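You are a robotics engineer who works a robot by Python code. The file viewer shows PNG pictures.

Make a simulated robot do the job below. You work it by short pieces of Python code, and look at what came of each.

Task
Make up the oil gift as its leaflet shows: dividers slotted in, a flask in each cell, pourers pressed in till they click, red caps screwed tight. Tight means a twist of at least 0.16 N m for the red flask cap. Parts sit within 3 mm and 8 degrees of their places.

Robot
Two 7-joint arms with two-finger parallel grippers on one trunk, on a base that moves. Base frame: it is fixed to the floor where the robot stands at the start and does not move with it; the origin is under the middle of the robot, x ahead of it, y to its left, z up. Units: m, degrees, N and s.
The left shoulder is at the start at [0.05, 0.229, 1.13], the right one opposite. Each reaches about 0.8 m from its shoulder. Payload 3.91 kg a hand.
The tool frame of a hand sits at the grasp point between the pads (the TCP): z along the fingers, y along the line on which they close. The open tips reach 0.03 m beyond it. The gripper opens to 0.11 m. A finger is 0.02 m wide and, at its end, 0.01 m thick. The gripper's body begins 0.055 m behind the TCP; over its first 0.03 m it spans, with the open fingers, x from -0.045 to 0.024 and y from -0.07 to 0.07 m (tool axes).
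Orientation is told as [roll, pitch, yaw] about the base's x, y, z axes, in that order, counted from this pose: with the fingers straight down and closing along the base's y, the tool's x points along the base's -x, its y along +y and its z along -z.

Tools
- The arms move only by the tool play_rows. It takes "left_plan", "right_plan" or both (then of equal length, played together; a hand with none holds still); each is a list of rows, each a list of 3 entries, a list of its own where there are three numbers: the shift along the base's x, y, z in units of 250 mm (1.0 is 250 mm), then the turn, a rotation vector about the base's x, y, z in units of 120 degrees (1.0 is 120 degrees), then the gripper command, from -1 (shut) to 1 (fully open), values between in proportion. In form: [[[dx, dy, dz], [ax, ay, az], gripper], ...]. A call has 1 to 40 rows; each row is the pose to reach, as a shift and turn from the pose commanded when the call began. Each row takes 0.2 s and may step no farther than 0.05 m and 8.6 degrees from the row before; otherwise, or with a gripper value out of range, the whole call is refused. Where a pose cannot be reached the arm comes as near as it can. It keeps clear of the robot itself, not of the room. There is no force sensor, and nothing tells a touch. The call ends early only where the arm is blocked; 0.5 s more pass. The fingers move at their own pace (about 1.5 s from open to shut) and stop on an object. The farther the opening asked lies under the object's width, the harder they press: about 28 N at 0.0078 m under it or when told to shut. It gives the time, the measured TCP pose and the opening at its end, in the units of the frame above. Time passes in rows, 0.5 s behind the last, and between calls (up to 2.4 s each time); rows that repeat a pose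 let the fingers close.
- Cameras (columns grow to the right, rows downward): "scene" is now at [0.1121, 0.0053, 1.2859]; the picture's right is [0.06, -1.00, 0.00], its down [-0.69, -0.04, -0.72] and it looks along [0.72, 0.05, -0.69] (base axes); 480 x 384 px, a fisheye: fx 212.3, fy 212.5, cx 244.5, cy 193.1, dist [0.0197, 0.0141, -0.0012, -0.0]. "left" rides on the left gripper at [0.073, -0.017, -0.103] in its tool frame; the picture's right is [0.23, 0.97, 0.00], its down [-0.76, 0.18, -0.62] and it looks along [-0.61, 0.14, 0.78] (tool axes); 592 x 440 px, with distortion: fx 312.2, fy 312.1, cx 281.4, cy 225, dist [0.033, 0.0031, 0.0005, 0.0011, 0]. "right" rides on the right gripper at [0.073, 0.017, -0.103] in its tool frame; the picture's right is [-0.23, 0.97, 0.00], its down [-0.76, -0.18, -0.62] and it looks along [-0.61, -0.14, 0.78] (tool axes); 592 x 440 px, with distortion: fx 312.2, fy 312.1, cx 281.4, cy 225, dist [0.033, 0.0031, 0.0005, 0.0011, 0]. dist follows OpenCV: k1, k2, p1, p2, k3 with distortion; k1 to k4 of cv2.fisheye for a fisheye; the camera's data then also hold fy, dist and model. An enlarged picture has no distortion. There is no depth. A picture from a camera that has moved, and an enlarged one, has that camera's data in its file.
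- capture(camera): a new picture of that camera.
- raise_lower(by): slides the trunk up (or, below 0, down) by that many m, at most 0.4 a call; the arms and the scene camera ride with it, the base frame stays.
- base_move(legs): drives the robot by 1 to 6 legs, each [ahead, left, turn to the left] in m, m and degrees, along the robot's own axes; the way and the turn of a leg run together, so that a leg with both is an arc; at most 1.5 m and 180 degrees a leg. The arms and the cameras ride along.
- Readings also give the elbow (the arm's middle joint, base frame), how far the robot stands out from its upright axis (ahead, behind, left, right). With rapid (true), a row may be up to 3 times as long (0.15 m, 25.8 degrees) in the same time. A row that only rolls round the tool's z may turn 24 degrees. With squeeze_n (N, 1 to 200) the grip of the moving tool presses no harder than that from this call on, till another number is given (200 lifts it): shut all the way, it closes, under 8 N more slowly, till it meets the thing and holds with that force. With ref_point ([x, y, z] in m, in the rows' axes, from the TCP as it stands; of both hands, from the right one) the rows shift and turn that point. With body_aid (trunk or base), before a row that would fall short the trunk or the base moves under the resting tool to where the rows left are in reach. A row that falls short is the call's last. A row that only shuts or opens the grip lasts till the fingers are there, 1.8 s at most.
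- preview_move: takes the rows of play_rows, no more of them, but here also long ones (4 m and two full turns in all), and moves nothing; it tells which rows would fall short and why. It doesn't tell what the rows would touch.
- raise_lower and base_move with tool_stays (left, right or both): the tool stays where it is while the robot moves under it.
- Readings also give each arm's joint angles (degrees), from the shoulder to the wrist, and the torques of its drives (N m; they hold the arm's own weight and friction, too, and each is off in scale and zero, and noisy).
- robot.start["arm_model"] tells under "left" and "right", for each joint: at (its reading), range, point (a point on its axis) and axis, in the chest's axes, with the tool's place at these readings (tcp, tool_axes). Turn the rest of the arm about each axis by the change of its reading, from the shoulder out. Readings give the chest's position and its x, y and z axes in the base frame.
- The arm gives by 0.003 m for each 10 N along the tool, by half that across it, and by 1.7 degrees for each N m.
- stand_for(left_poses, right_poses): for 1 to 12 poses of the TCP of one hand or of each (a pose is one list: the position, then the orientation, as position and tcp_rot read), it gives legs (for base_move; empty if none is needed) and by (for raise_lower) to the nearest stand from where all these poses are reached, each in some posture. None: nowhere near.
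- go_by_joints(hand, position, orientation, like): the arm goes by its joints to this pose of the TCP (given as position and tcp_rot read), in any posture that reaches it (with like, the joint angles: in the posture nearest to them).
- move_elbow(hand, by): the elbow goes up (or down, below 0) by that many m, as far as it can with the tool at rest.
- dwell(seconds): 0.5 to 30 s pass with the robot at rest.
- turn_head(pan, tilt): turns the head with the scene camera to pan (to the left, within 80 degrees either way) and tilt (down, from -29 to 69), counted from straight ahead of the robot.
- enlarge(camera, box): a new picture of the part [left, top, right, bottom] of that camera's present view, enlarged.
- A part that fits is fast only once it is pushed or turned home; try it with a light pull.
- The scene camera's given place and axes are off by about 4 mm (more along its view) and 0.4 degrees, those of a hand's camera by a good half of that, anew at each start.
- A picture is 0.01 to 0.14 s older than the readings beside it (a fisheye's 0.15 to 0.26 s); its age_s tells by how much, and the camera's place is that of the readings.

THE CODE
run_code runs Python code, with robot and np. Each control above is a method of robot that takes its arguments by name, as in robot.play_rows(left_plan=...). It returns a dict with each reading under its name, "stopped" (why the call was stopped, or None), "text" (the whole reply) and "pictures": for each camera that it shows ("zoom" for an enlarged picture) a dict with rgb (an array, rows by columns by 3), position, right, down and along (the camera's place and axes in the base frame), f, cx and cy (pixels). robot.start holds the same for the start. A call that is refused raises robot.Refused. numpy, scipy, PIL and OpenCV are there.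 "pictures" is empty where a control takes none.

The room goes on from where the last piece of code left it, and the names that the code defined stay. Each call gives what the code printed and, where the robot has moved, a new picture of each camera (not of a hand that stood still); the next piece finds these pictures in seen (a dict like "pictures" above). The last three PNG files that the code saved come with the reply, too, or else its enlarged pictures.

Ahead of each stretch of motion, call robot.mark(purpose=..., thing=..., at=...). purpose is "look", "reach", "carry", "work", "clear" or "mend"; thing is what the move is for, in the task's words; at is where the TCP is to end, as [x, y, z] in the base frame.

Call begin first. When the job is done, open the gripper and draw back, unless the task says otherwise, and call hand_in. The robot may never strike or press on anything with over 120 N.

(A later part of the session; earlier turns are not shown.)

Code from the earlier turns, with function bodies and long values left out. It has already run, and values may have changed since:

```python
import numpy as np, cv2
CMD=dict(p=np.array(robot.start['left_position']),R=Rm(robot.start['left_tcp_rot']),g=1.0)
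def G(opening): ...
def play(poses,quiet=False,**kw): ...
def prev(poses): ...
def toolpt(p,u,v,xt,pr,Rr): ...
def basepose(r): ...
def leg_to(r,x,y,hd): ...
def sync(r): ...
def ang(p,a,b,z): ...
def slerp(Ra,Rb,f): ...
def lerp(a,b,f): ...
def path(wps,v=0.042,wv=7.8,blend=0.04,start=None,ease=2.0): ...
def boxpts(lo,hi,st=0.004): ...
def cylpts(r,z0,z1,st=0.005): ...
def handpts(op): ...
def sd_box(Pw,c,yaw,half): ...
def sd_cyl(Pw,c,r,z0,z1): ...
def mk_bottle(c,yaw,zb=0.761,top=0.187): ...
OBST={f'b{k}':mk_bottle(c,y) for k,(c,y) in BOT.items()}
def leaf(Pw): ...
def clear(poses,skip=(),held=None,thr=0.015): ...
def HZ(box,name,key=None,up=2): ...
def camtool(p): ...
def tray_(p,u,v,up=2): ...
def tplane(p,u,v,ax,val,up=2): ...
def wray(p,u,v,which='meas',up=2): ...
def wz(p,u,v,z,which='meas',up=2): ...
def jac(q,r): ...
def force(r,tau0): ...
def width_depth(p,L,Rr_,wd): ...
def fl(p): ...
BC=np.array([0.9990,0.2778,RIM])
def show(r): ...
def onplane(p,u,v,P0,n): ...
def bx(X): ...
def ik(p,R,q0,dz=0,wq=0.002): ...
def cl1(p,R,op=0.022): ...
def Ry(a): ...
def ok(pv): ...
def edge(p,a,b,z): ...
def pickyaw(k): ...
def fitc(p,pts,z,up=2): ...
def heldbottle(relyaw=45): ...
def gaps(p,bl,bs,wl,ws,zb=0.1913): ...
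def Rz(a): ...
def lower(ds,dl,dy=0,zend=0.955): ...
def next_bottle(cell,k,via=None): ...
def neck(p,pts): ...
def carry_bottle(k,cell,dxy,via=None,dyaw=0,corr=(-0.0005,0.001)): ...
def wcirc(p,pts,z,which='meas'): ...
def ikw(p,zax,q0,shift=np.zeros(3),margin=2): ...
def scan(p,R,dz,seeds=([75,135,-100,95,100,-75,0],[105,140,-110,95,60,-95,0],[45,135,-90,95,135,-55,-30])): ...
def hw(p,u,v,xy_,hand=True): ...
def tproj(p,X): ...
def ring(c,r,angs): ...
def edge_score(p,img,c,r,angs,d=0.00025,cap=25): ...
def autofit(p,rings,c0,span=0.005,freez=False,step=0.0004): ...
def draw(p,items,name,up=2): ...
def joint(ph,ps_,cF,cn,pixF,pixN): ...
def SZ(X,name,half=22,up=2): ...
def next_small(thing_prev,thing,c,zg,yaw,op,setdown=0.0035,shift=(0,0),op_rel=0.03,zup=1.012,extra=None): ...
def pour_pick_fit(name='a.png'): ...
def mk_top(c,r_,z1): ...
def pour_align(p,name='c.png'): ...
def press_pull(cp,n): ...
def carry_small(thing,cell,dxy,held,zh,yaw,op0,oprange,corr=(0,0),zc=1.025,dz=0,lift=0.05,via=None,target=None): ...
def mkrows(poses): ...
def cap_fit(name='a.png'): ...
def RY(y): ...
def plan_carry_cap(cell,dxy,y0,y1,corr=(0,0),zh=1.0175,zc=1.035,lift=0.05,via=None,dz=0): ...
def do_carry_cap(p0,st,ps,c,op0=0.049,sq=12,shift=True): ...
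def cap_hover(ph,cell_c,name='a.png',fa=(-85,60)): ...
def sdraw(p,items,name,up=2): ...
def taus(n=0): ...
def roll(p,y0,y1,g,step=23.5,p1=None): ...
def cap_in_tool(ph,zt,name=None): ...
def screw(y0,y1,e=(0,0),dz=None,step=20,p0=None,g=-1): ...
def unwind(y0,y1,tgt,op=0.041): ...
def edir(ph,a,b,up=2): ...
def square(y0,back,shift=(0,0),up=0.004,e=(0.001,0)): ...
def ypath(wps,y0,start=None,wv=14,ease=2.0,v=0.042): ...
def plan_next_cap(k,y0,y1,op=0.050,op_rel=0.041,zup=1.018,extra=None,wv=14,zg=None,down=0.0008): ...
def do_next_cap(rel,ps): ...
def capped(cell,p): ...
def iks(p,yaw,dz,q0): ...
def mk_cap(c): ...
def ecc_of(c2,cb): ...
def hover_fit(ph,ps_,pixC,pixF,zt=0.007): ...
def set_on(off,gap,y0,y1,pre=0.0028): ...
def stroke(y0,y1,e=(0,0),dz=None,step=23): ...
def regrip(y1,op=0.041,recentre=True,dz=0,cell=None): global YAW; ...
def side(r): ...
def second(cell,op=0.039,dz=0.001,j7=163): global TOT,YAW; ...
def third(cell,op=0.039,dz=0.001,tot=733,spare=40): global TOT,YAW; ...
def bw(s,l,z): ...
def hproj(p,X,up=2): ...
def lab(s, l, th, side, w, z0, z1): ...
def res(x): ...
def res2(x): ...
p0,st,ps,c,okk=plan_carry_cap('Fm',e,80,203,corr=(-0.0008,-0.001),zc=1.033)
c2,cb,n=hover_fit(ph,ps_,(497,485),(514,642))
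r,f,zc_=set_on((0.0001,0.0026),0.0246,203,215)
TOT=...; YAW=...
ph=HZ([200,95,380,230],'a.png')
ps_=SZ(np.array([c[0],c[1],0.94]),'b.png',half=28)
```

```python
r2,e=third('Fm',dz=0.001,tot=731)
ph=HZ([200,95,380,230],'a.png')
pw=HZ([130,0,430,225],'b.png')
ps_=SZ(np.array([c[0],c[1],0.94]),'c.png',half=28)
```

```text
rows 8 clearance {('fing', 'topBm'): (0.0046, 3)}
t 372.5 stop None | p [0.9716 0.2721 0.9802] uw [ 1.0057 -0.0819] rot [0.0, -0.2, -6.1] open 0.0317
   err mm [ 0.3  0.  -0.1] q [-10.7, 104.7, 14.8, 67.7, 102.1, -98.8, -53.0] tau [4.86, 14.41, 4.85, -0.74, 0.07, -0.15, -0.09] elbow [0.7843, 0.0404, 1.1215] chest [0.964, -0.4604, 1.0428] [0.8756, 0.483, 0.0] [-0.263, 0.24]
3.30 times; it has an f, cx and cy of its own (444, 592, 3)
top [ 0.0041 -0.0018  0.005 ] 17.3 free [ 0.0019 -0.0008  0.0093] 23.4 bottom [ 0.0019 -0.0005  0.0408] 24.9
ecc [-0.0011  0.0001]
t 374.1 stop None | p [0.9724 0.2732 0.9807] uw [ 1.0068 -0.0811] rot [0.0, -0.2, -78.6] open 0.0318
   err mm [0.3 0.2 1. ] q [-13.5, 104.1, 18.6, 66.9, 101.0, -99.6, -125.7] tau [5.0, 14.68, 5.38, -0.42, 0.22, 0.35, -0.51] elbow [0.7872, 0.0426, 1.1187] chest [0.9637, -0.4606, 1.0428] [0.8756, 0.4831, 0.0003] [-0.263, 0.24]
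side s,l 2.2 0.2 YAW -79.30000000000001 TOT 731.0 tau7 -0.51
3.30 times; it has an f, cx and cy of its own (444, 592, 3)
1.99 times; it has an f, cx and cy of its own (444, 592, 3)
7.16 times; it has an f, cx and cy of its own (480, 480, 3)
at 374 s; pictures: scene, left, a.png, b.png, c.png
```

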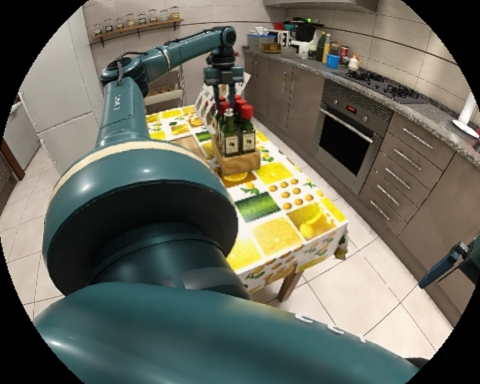

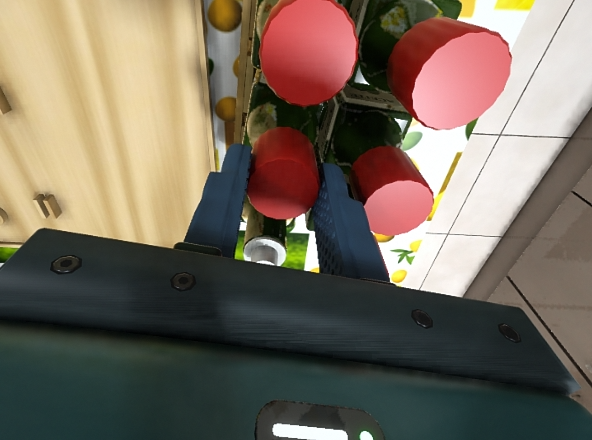

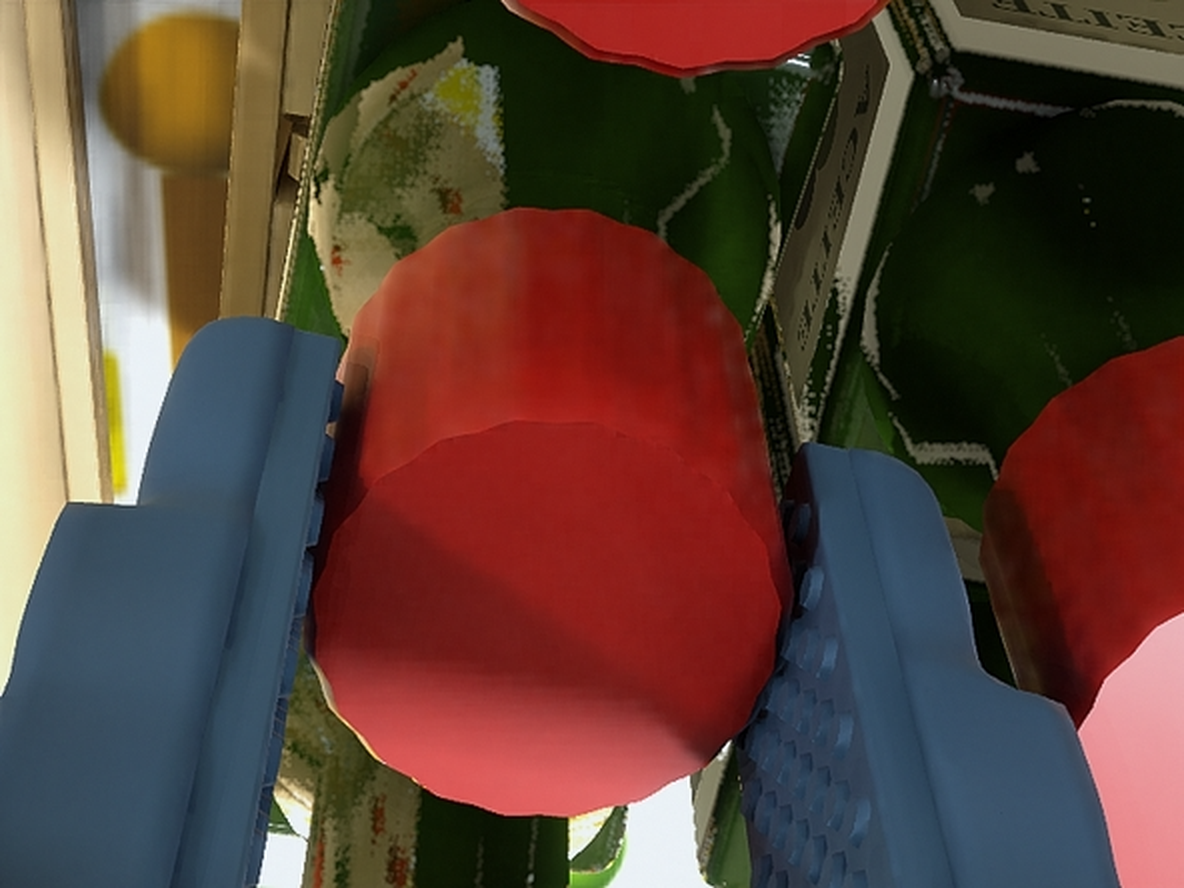

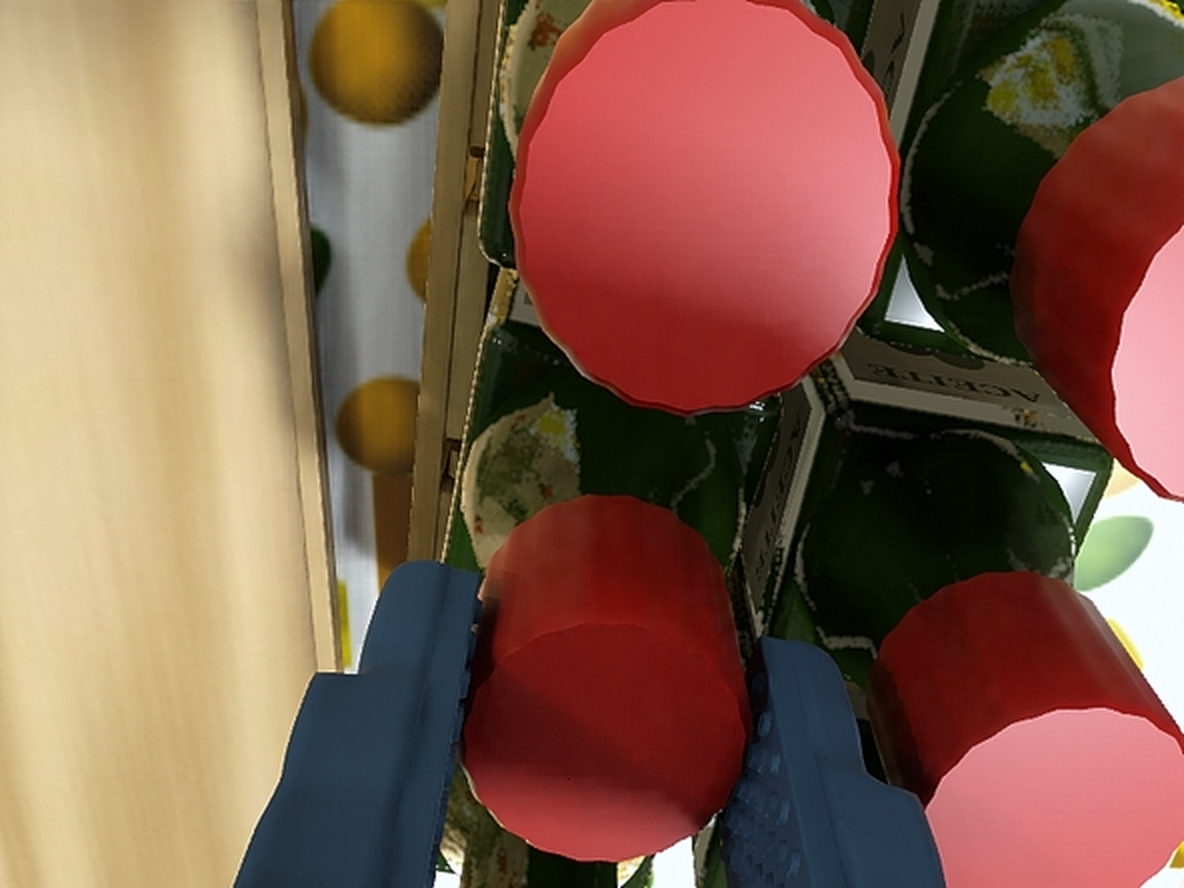

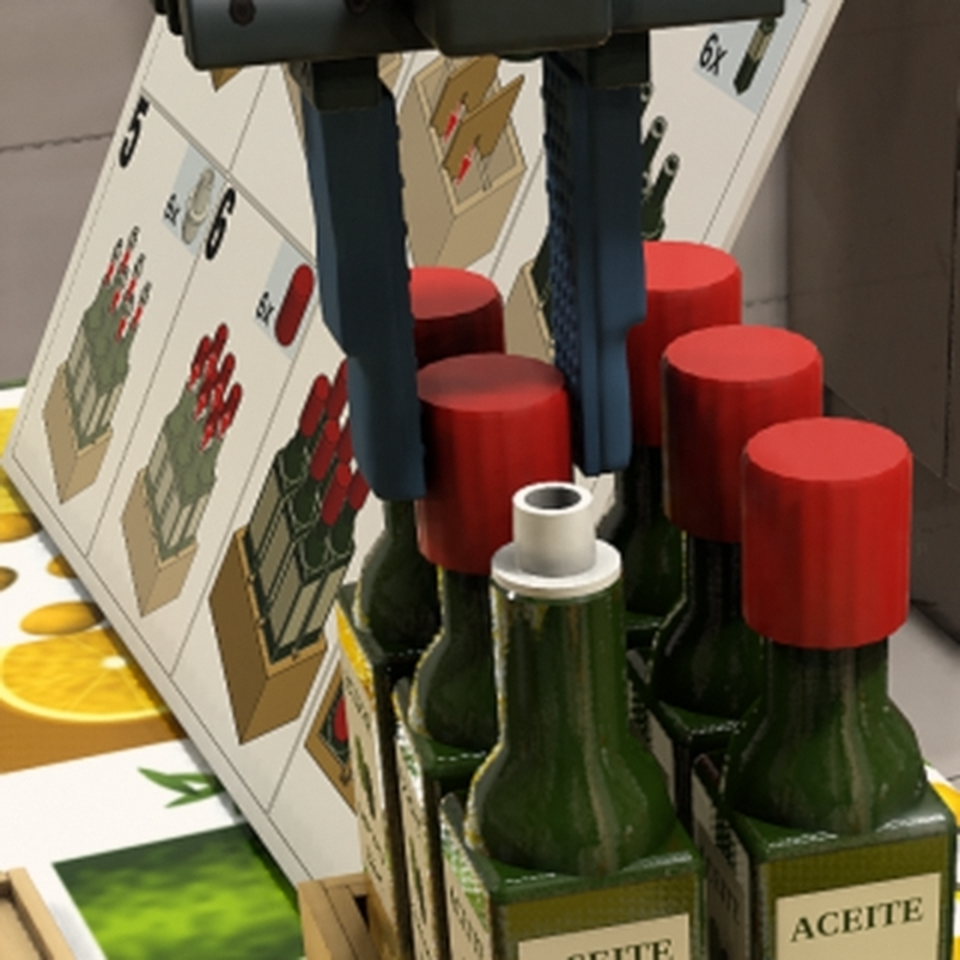

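```python
c2,cb=cap_in_tool(ph,0.008); e=ecc_of(c2,cb)
tw=[edir(ph,(338,5),(281,315)),edir(ph,(838,75),(778,250)),edir(pw,(489,330),(446,560))]
print(tw,'box',edir(pw,(448,0),(408,560)),'ecc',e,'axis',bx(CMD['p']+CMD['R']@np.r_[e,0]))
back=-np.median(tw)+0.8; print(back)
if 3<back<8.5:
    robot.mark(purpose='work',thing='red cap',at=fl(CMD['p']))
    r=play(square(YAW,back,shift=(-0.0005,0.0),e=(e[0],0))); YAW+=back
    print('side',side(r).round(1))
    pw=HZ([130,0,430,225],'a.png')
    ps_=SZ(np.array([c[0],c[1],0.92]),'b.png',half=32)
    capped('Fm',CMD['p']+CMD['R']@np.r_[e,0]); OBST.pop('capA')
    rel,ps,okk=plan_next_cap('A',YAW,80,op_rel=0.039,wv=7.8)
    print(okk,len(ps))
```

```text
top [ 0.0035 -0.001   0.008 ] 20.3 free [ 0.0029 -0.0007  0.0091] 20.7 bottom [ 0.0028 -0.0007  0.0406] 24.0
[-5.0, -5.3, -5.1] box -0.1 ecc [-0.0001  0.0001] axis [-0.0271  0.0024  0.9797]
5.8999999999999995
t 375.2 stop None | p [0.9719 0.2734 0.9807] uw [ 1.0064 -0.0808] rot [0.1, 0.1, -73.4] open 0.032
   err mm [0.3 0.5 1. ] q [-12.7, 103.8, 18.2, 67.3, 100.6, -99.6, -120.4] tau [5.99, 14.2, 4.97, -0.38, 0.04, 0.05, -0.02] elbow [0.7845, 0.0462, 1.1169] chest [0.9639, -0.4603, 1.0429] [0.8756, 0.4831, 0.0] [-0.263, 0.24]
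side [0.3 0.2]
1.99 times; it has an f, cx and cy of its own (444, 592, 3)
6.37 times; it has an f, cx and cy of its own (480, 480, 3)
rows 24 clearance {('fing', 'topFm'): (0.0143, 1)}
every row is in reach
True 24
at 375 s; pictures: scene, left, a.png, b.png
```

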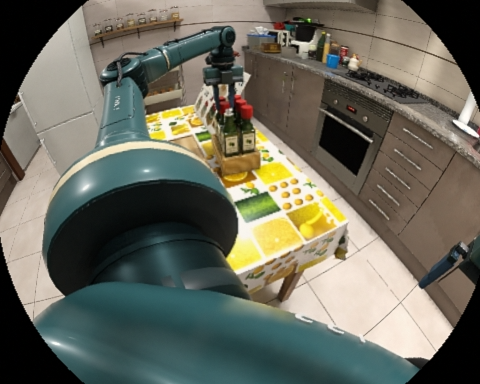

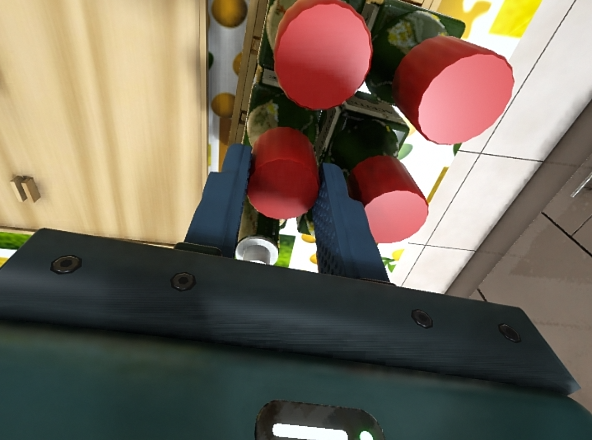

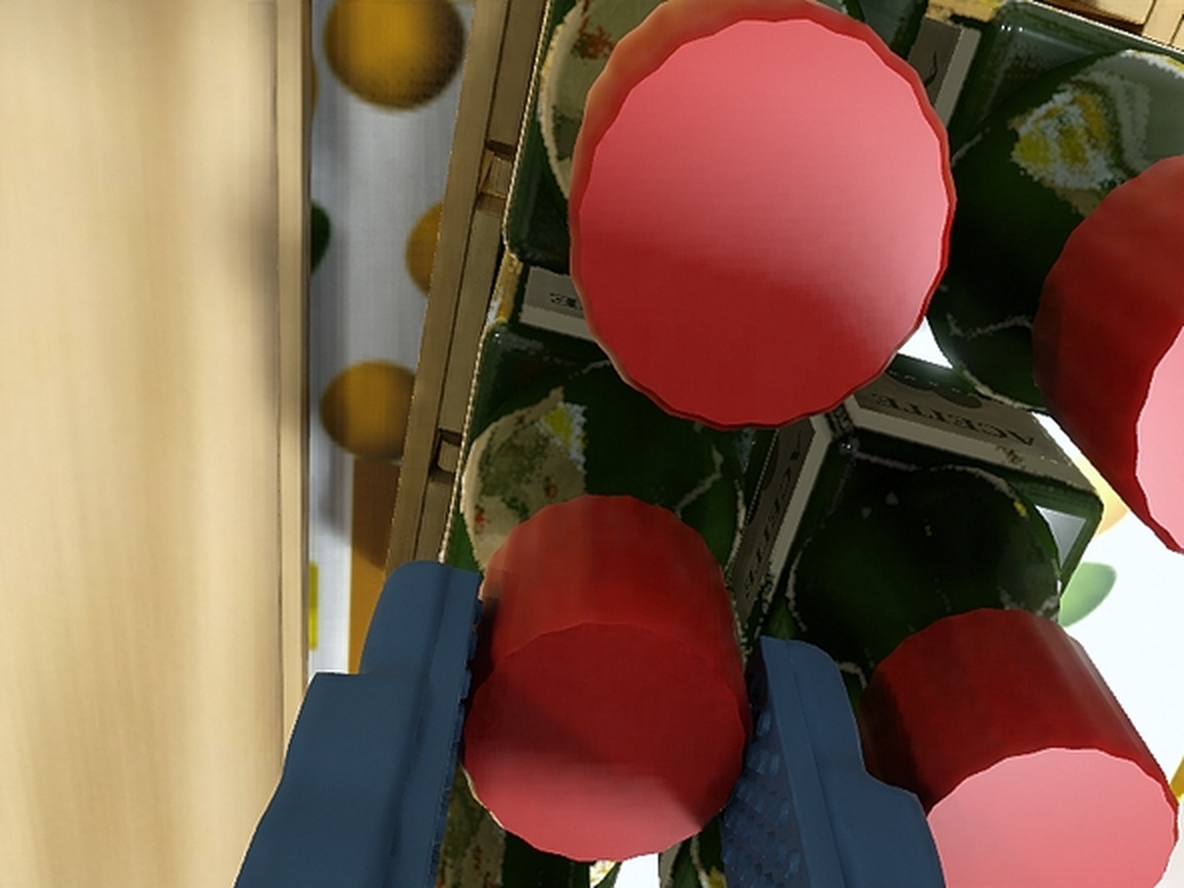

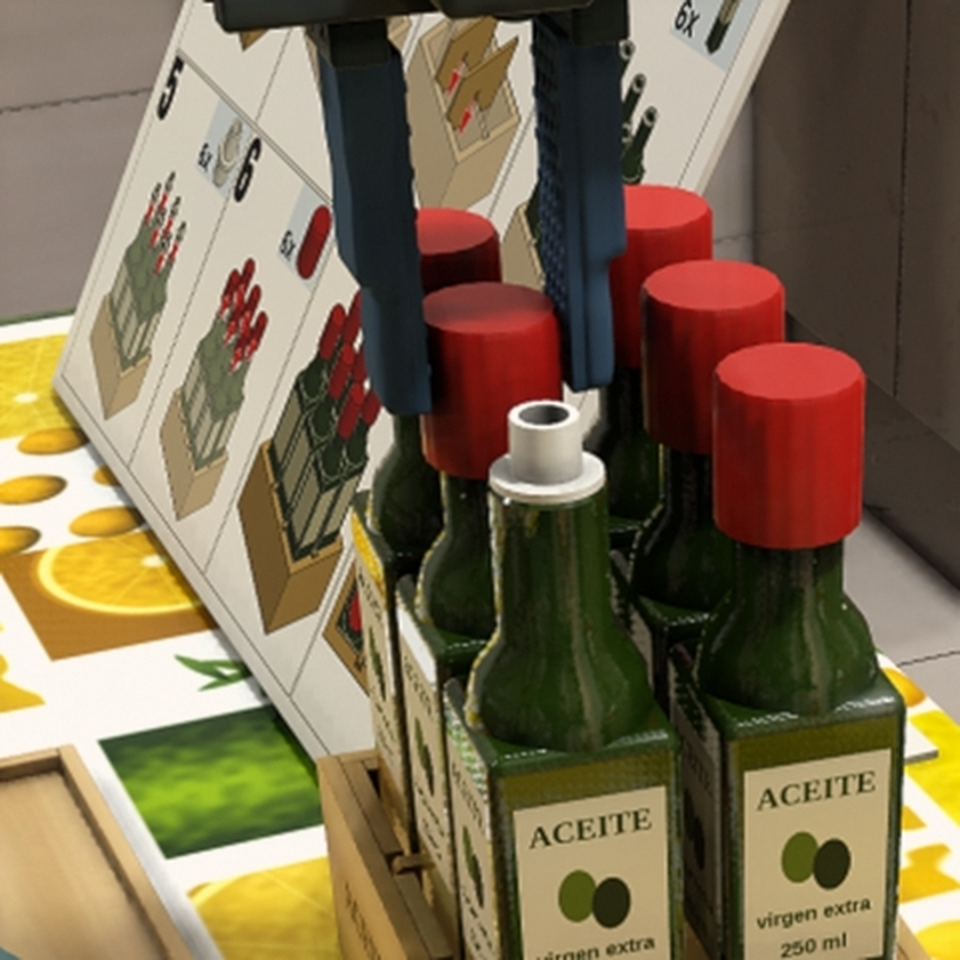

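```python
r=do_next_cap(rel,ps); YAW=80
ph=HZ([200,95,380,230],'a.png')
c2,cb=cap_in_tool(ph,r['left_position'][2]-0.7925,'a.png')
ps_=SZ(np.array([BC[0],BC[1],0.89]),'b.png',half=40)
e=ecc_of(c2,cb); print(e)
```

```text
t 382.2 stop None | p [0.5167 0.2333 0.8005] uw [0.5655 0.0395] rot [-0.3, 0.0, 80.1] open 0.0497
   err mm [0.5 0.7 0. ] q [87.4, 109.2, -120.9, 21.9, 121.9, -79.1, -39.5] tau [-5.47, 0.22, 1.54, -2.42, -0.02, -0.04, -0.02] elbow [0.6767, -0.013, 1.039] chest [0.9645, -0.4604, 1.0439] [0.8756, 0.483, 0.0] [-0.263, 0.24]
3.30 times; it has an f, cx and cy of its own (444, 592, 3)
top [0.0022 0.0011 0.008 ] 19.8 free [0.003  0.001  0.0066] 20.4 bottom [0.0027 0.0011 0.0381] 22.3
5.24 times; it has an f, cx and cy of its own (480, 480, 3)
[-0.0001  0.0018]
at 382 s; pictures: scene, left, a.png, b.png
```

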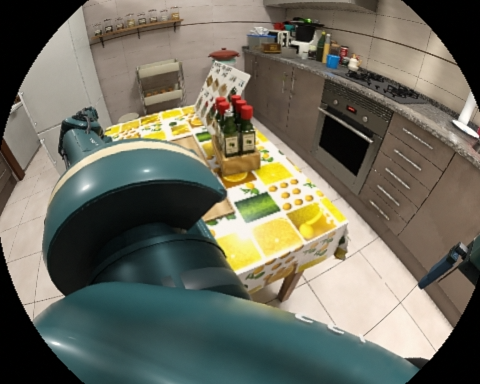

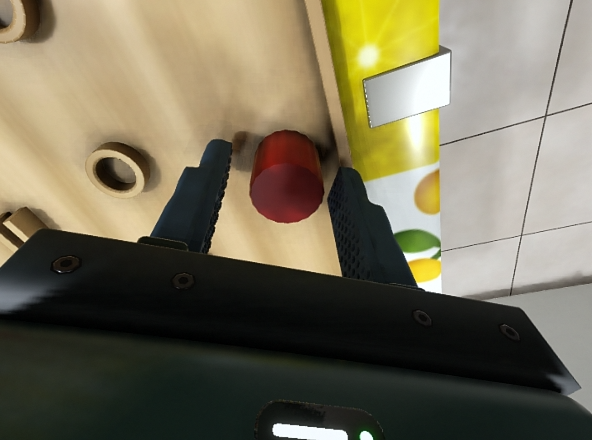

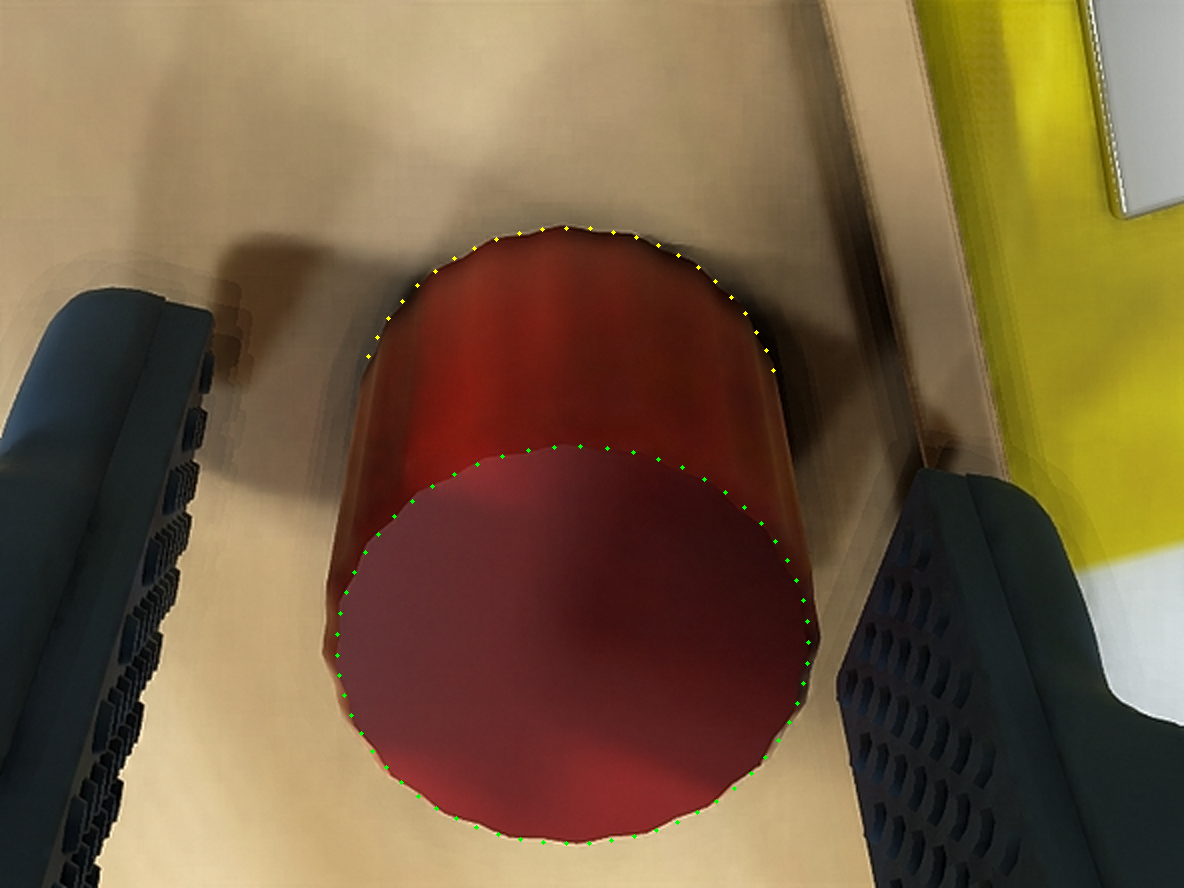

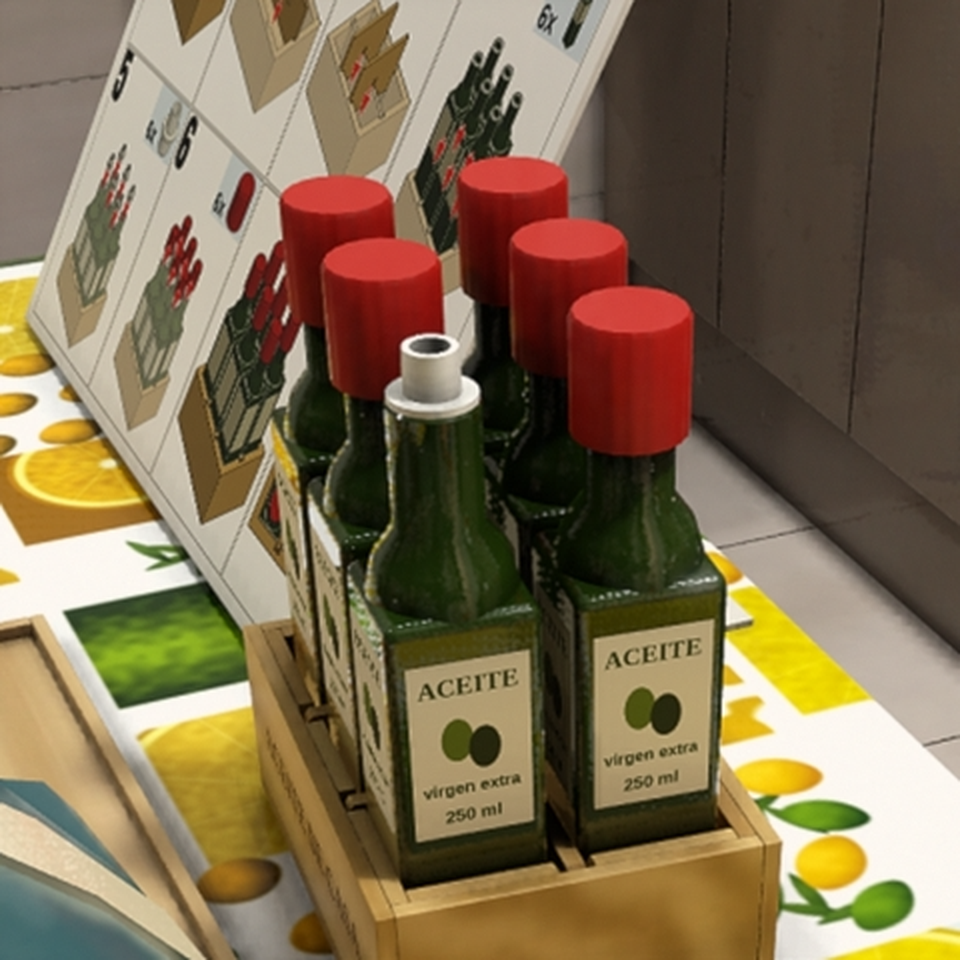

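```python
p0,st,ps,c,okk=plan_carry_cap('Fn',e,80,197,corr=(-0.001,-0.003),zc=1.033,dz=0.0007)
if okk:
    r=do_carry_cap(p0,st,ps,c,op0=0.046,sq=22); YAW=197
    ph=HZ([200,95,380,230],'a.png')
    ps_=SZ(np.array([c[0],c[1],0.975]),'b.png',half=22)
```

```text
rows 20 clearance {('held', 'topFn'): (0.011, 20)}
every row is in reach
t 383.6 stop None | p [0.5148 0.2338 0.7999] uw [0.5639 0.0407] rot [-0.2, 0.0, 80.1] open 0.0313
   err mm [ 0.4  0.8 -1.3] q [89.3, 108.3, -122.3, 19.4, 121.8, -79.9, -40.7] tau [-5.31, 0.09, 1.34, -2.44, 0.04, 0.01, -0.03] elbow [0.6811, -0.0143, 1.0353] chest [0.9645, -0.4604, 1.0439] [0.8756, 0.483, 0.0] [-0.263, 0.24]
t 387.7 stop None | p [0.985  0.2193 1.017 ] uw [ 0.9999 -0.1361] rot [0.1, 0.2, -162.9] open 0.0313
   err mm [ 1.2 -0.3 -0.5] q [-0.1, 130.3, -19.6, 80.7, 133.5, -81.2, 148.3] tau [4.25, 11.6, 4.04, -3.38, 0.09, 0.06, -0.1] elbow [0.7974, -0.0138, 1.2384] chest [0.9634, -0.4603, 1.0417] [0.8756, 0.483, 0.0] [-0.263, 0.24]
3.30 times; it has an f, cx and cy of its own (444, 592, 3)
8.43 times; it has an f, cx and cy of its own (480, 480, 3)
at 388 s; pictures: scene, left, a.png, b.png
```

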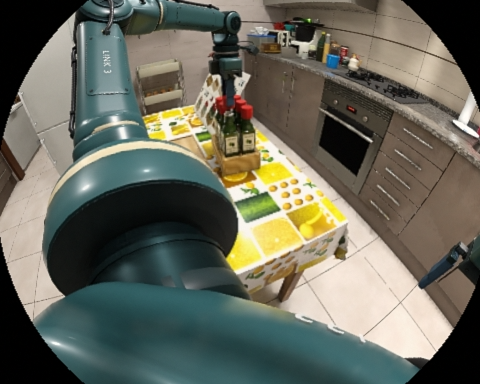

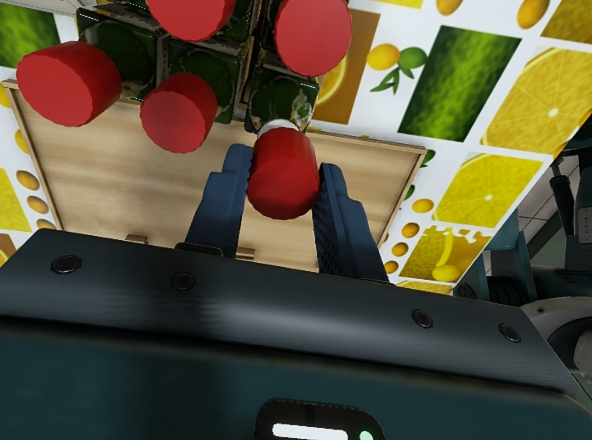

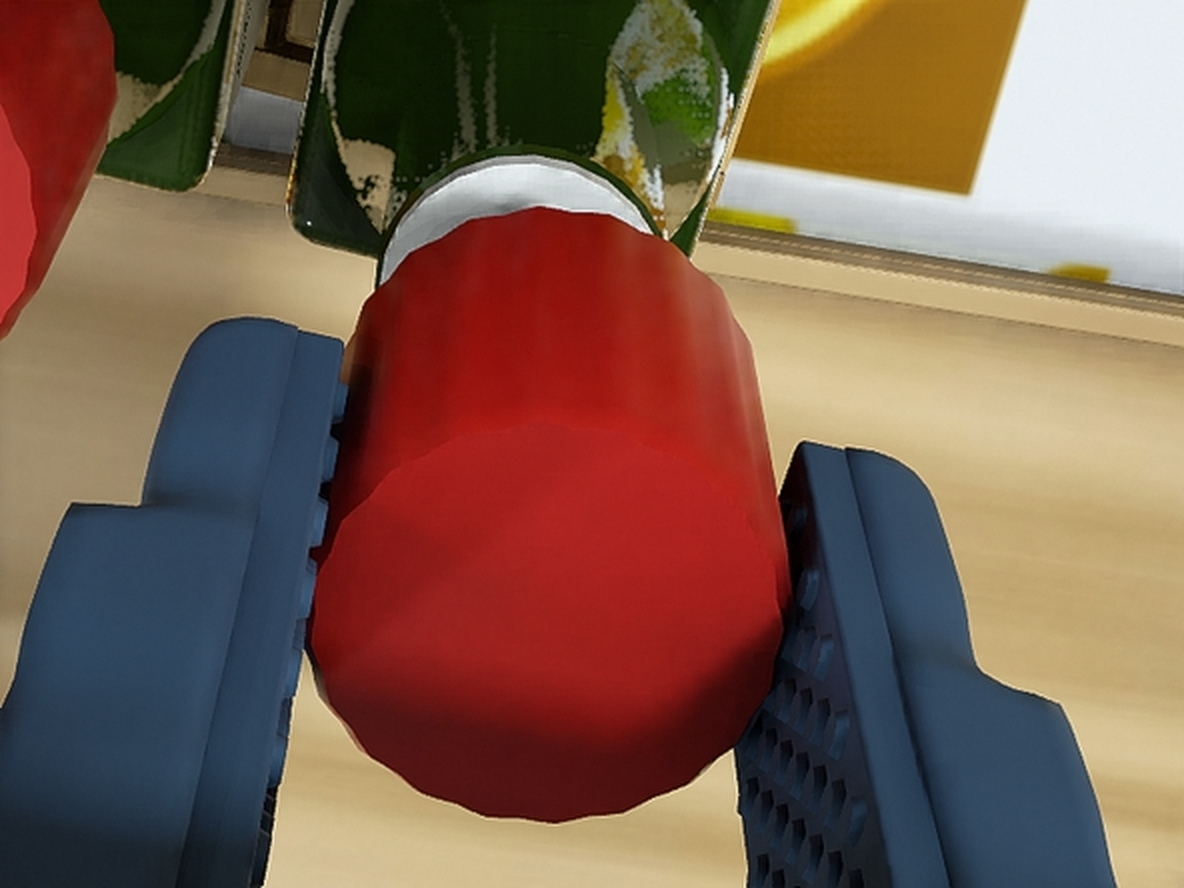

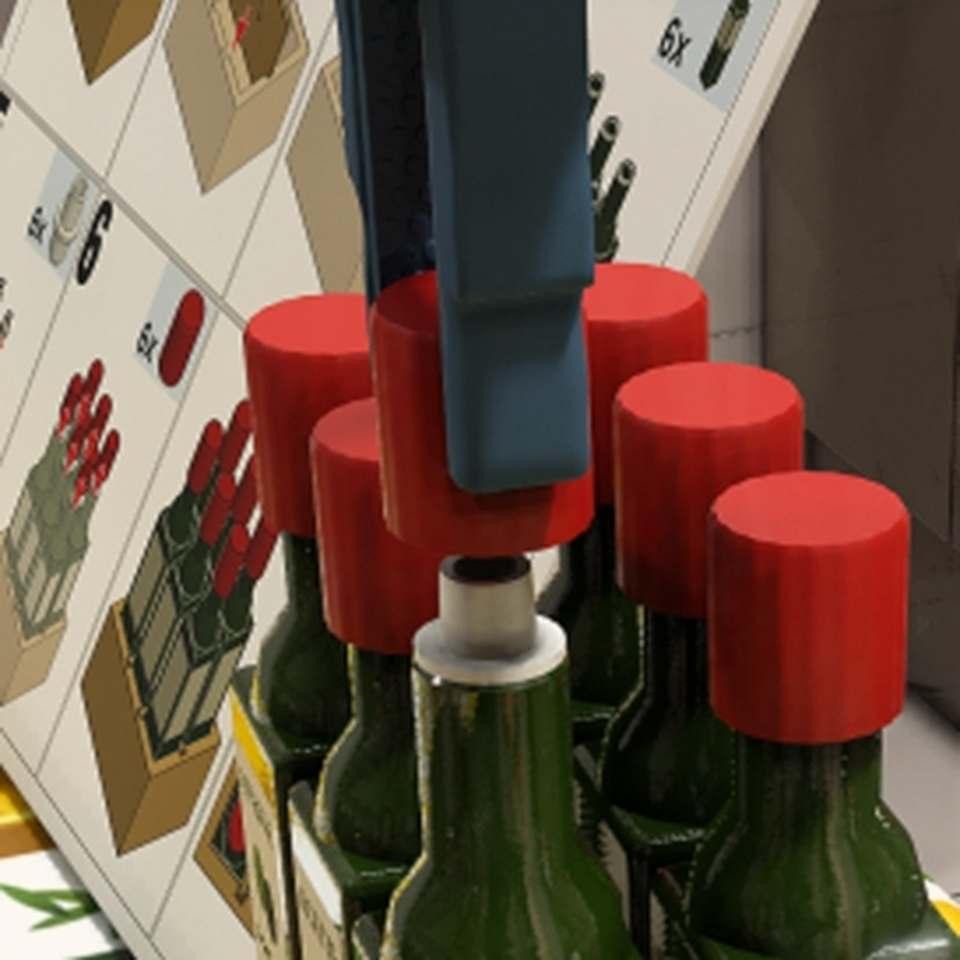

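```python
c2,cb,n=hover_fit(ph,ps_,(489,517),(490,644))
print('ecc',ecc_of(c2,cb), bx(CMD['p']+CMD['R']@np.r_[(n-cb)[:2],0]))
```

```text
top [ 0.0039 -0.001   0.007 ] 19.0 free [ 0.0035 -0.0009  0.0077] 19.4 bottom [ 0.0032 -0.0007  0.0392] 24.9
flange [ 0.0017 -0.0022  0.064 ] 25.0 hand-cam offset mm [-1.6 -1.5 24.8]
neck in tool [ 0.0032 -0.0025  0.0604] pixel residual [2.1 0.4] offset mm [-0.  -1.9 21.2] neck world [-0.0257 -0.0501  0.9566]
ecc [0.0004 0.    ] [-0.0302 -0.0502  1.0175]
at 388 s; pictures: a.png, b.png
```

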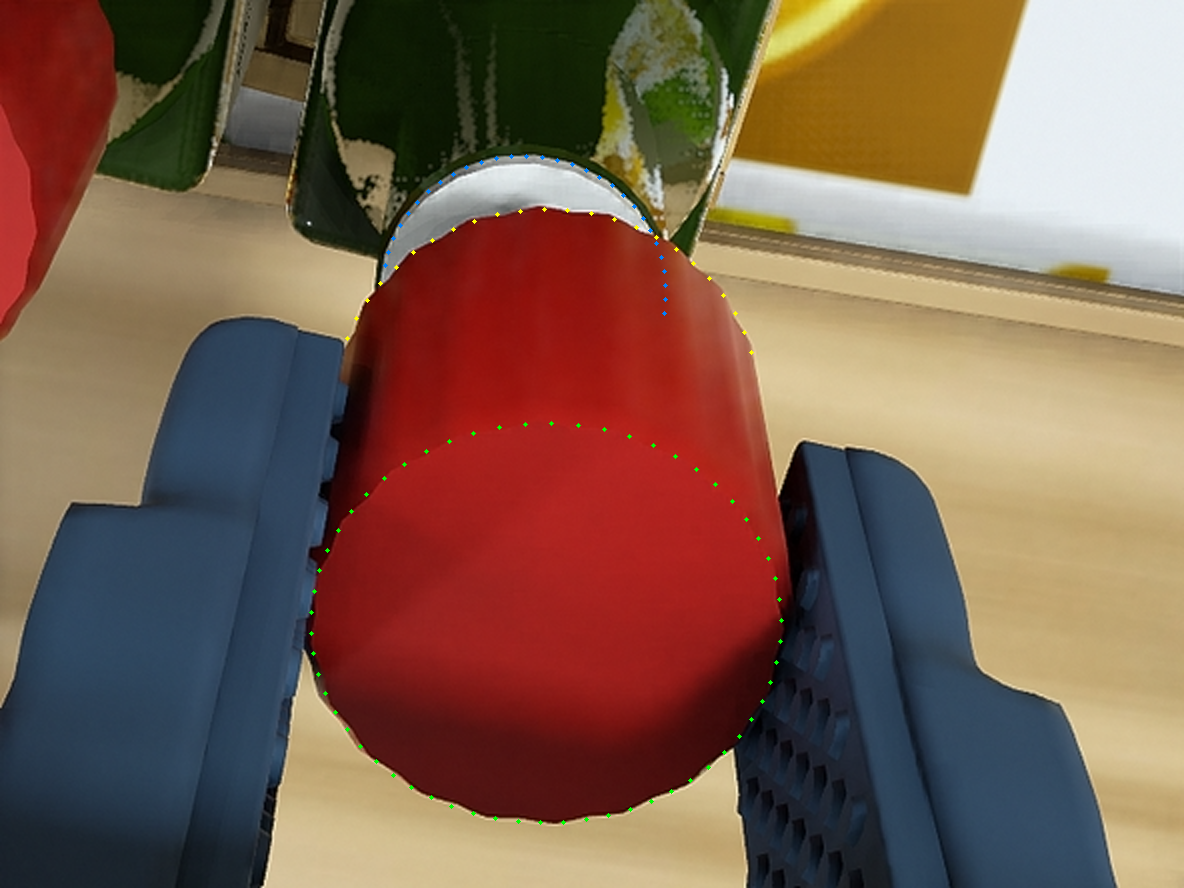

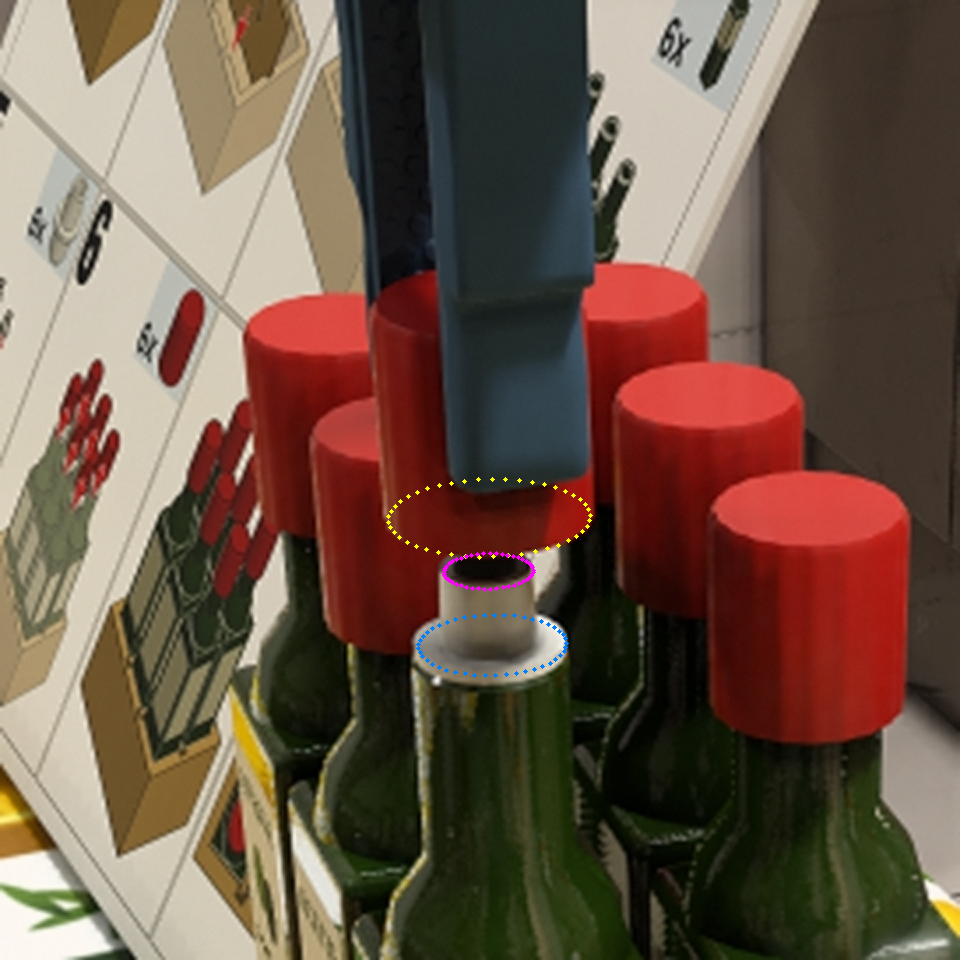

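```python
r,f,zc_=set_on((-0.0002,-0.0018),0.0215,197,209); YAW=209; TOT=0
ps0=SZ(np.array([c[0],c[1],0.94]),'c.png',half=28)
if not r['stopped'] and -11<f[2]<-1.5:
    y1=YAW-(r['left_joint angles'][6]+166)
    r2=stroke(YAW,y1,e=(0.0003,0),dz=-0.001)
    if r2: TOT+=YAW-y1; YAW=y1; print('side',side(r2).round(1))
print('YAW',YAW,TOT)
ph=HZ([200,95,380,230],'a.png')
ps_=SZ(np.array([c[0],c[1],0.94]),'b.png',half=28)
```

```text
t 389.6 stop None | p [0.9849 0.22   0.9847] uw [ 1.0001 -0.1354] rot [-0.1, 0.2, -151.0] open 0.0313
   err mm [ 1.8 -1.2  1.6] q [-2.0, 129.6, -22.2, 83.0, 133.7, -75.8, 160.1] tau [2.65, 9.34, 2.3, -2.34, 0.12, 0.33, -0.09] elbow [0.8006, -0.0112, 1.2345] chest [0.9638, -0.4623, 1.0421] [0.8756, 0.4831, 0.0007] [-0.263, 0.24]
expected contact z 0.9859 force [ 0.6  1.1 -6.5]
7.38 times; it has an f, cx and cy of its own (480, 480, 3)
t 393.2 stop None | p [0.9833 0.2218 0.9826] uw [ 0.9992 -0.1331] rot [-0.1, -0.1, -117.0] open 0.0315
   err mm [0.1 0.7 0.5] q [10.2, 100.3, 1.4, 83.0, 98.9, -102.9, -152.5] tau [3.96, 11.86, 4.64, -0.77, -0.23, 0.08, -0.11] elbow [0.7582, 0.0323, 1.1027] chest [0.9643, -0.4607, 1.0436] [0.8756, 0.4831, 0.0003] [-0.263, 0.24]
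side [-0.4  1.4]
YAW -117.10000000000002 326.1
3.30 times; it has an f, cx and cy of its own (444, 592, 3)
7.41 times; it has an f, cx and cy of its own (480, 480, 3)
at 393 s; pictures: scene, left, c.png, a.png, b.png
```

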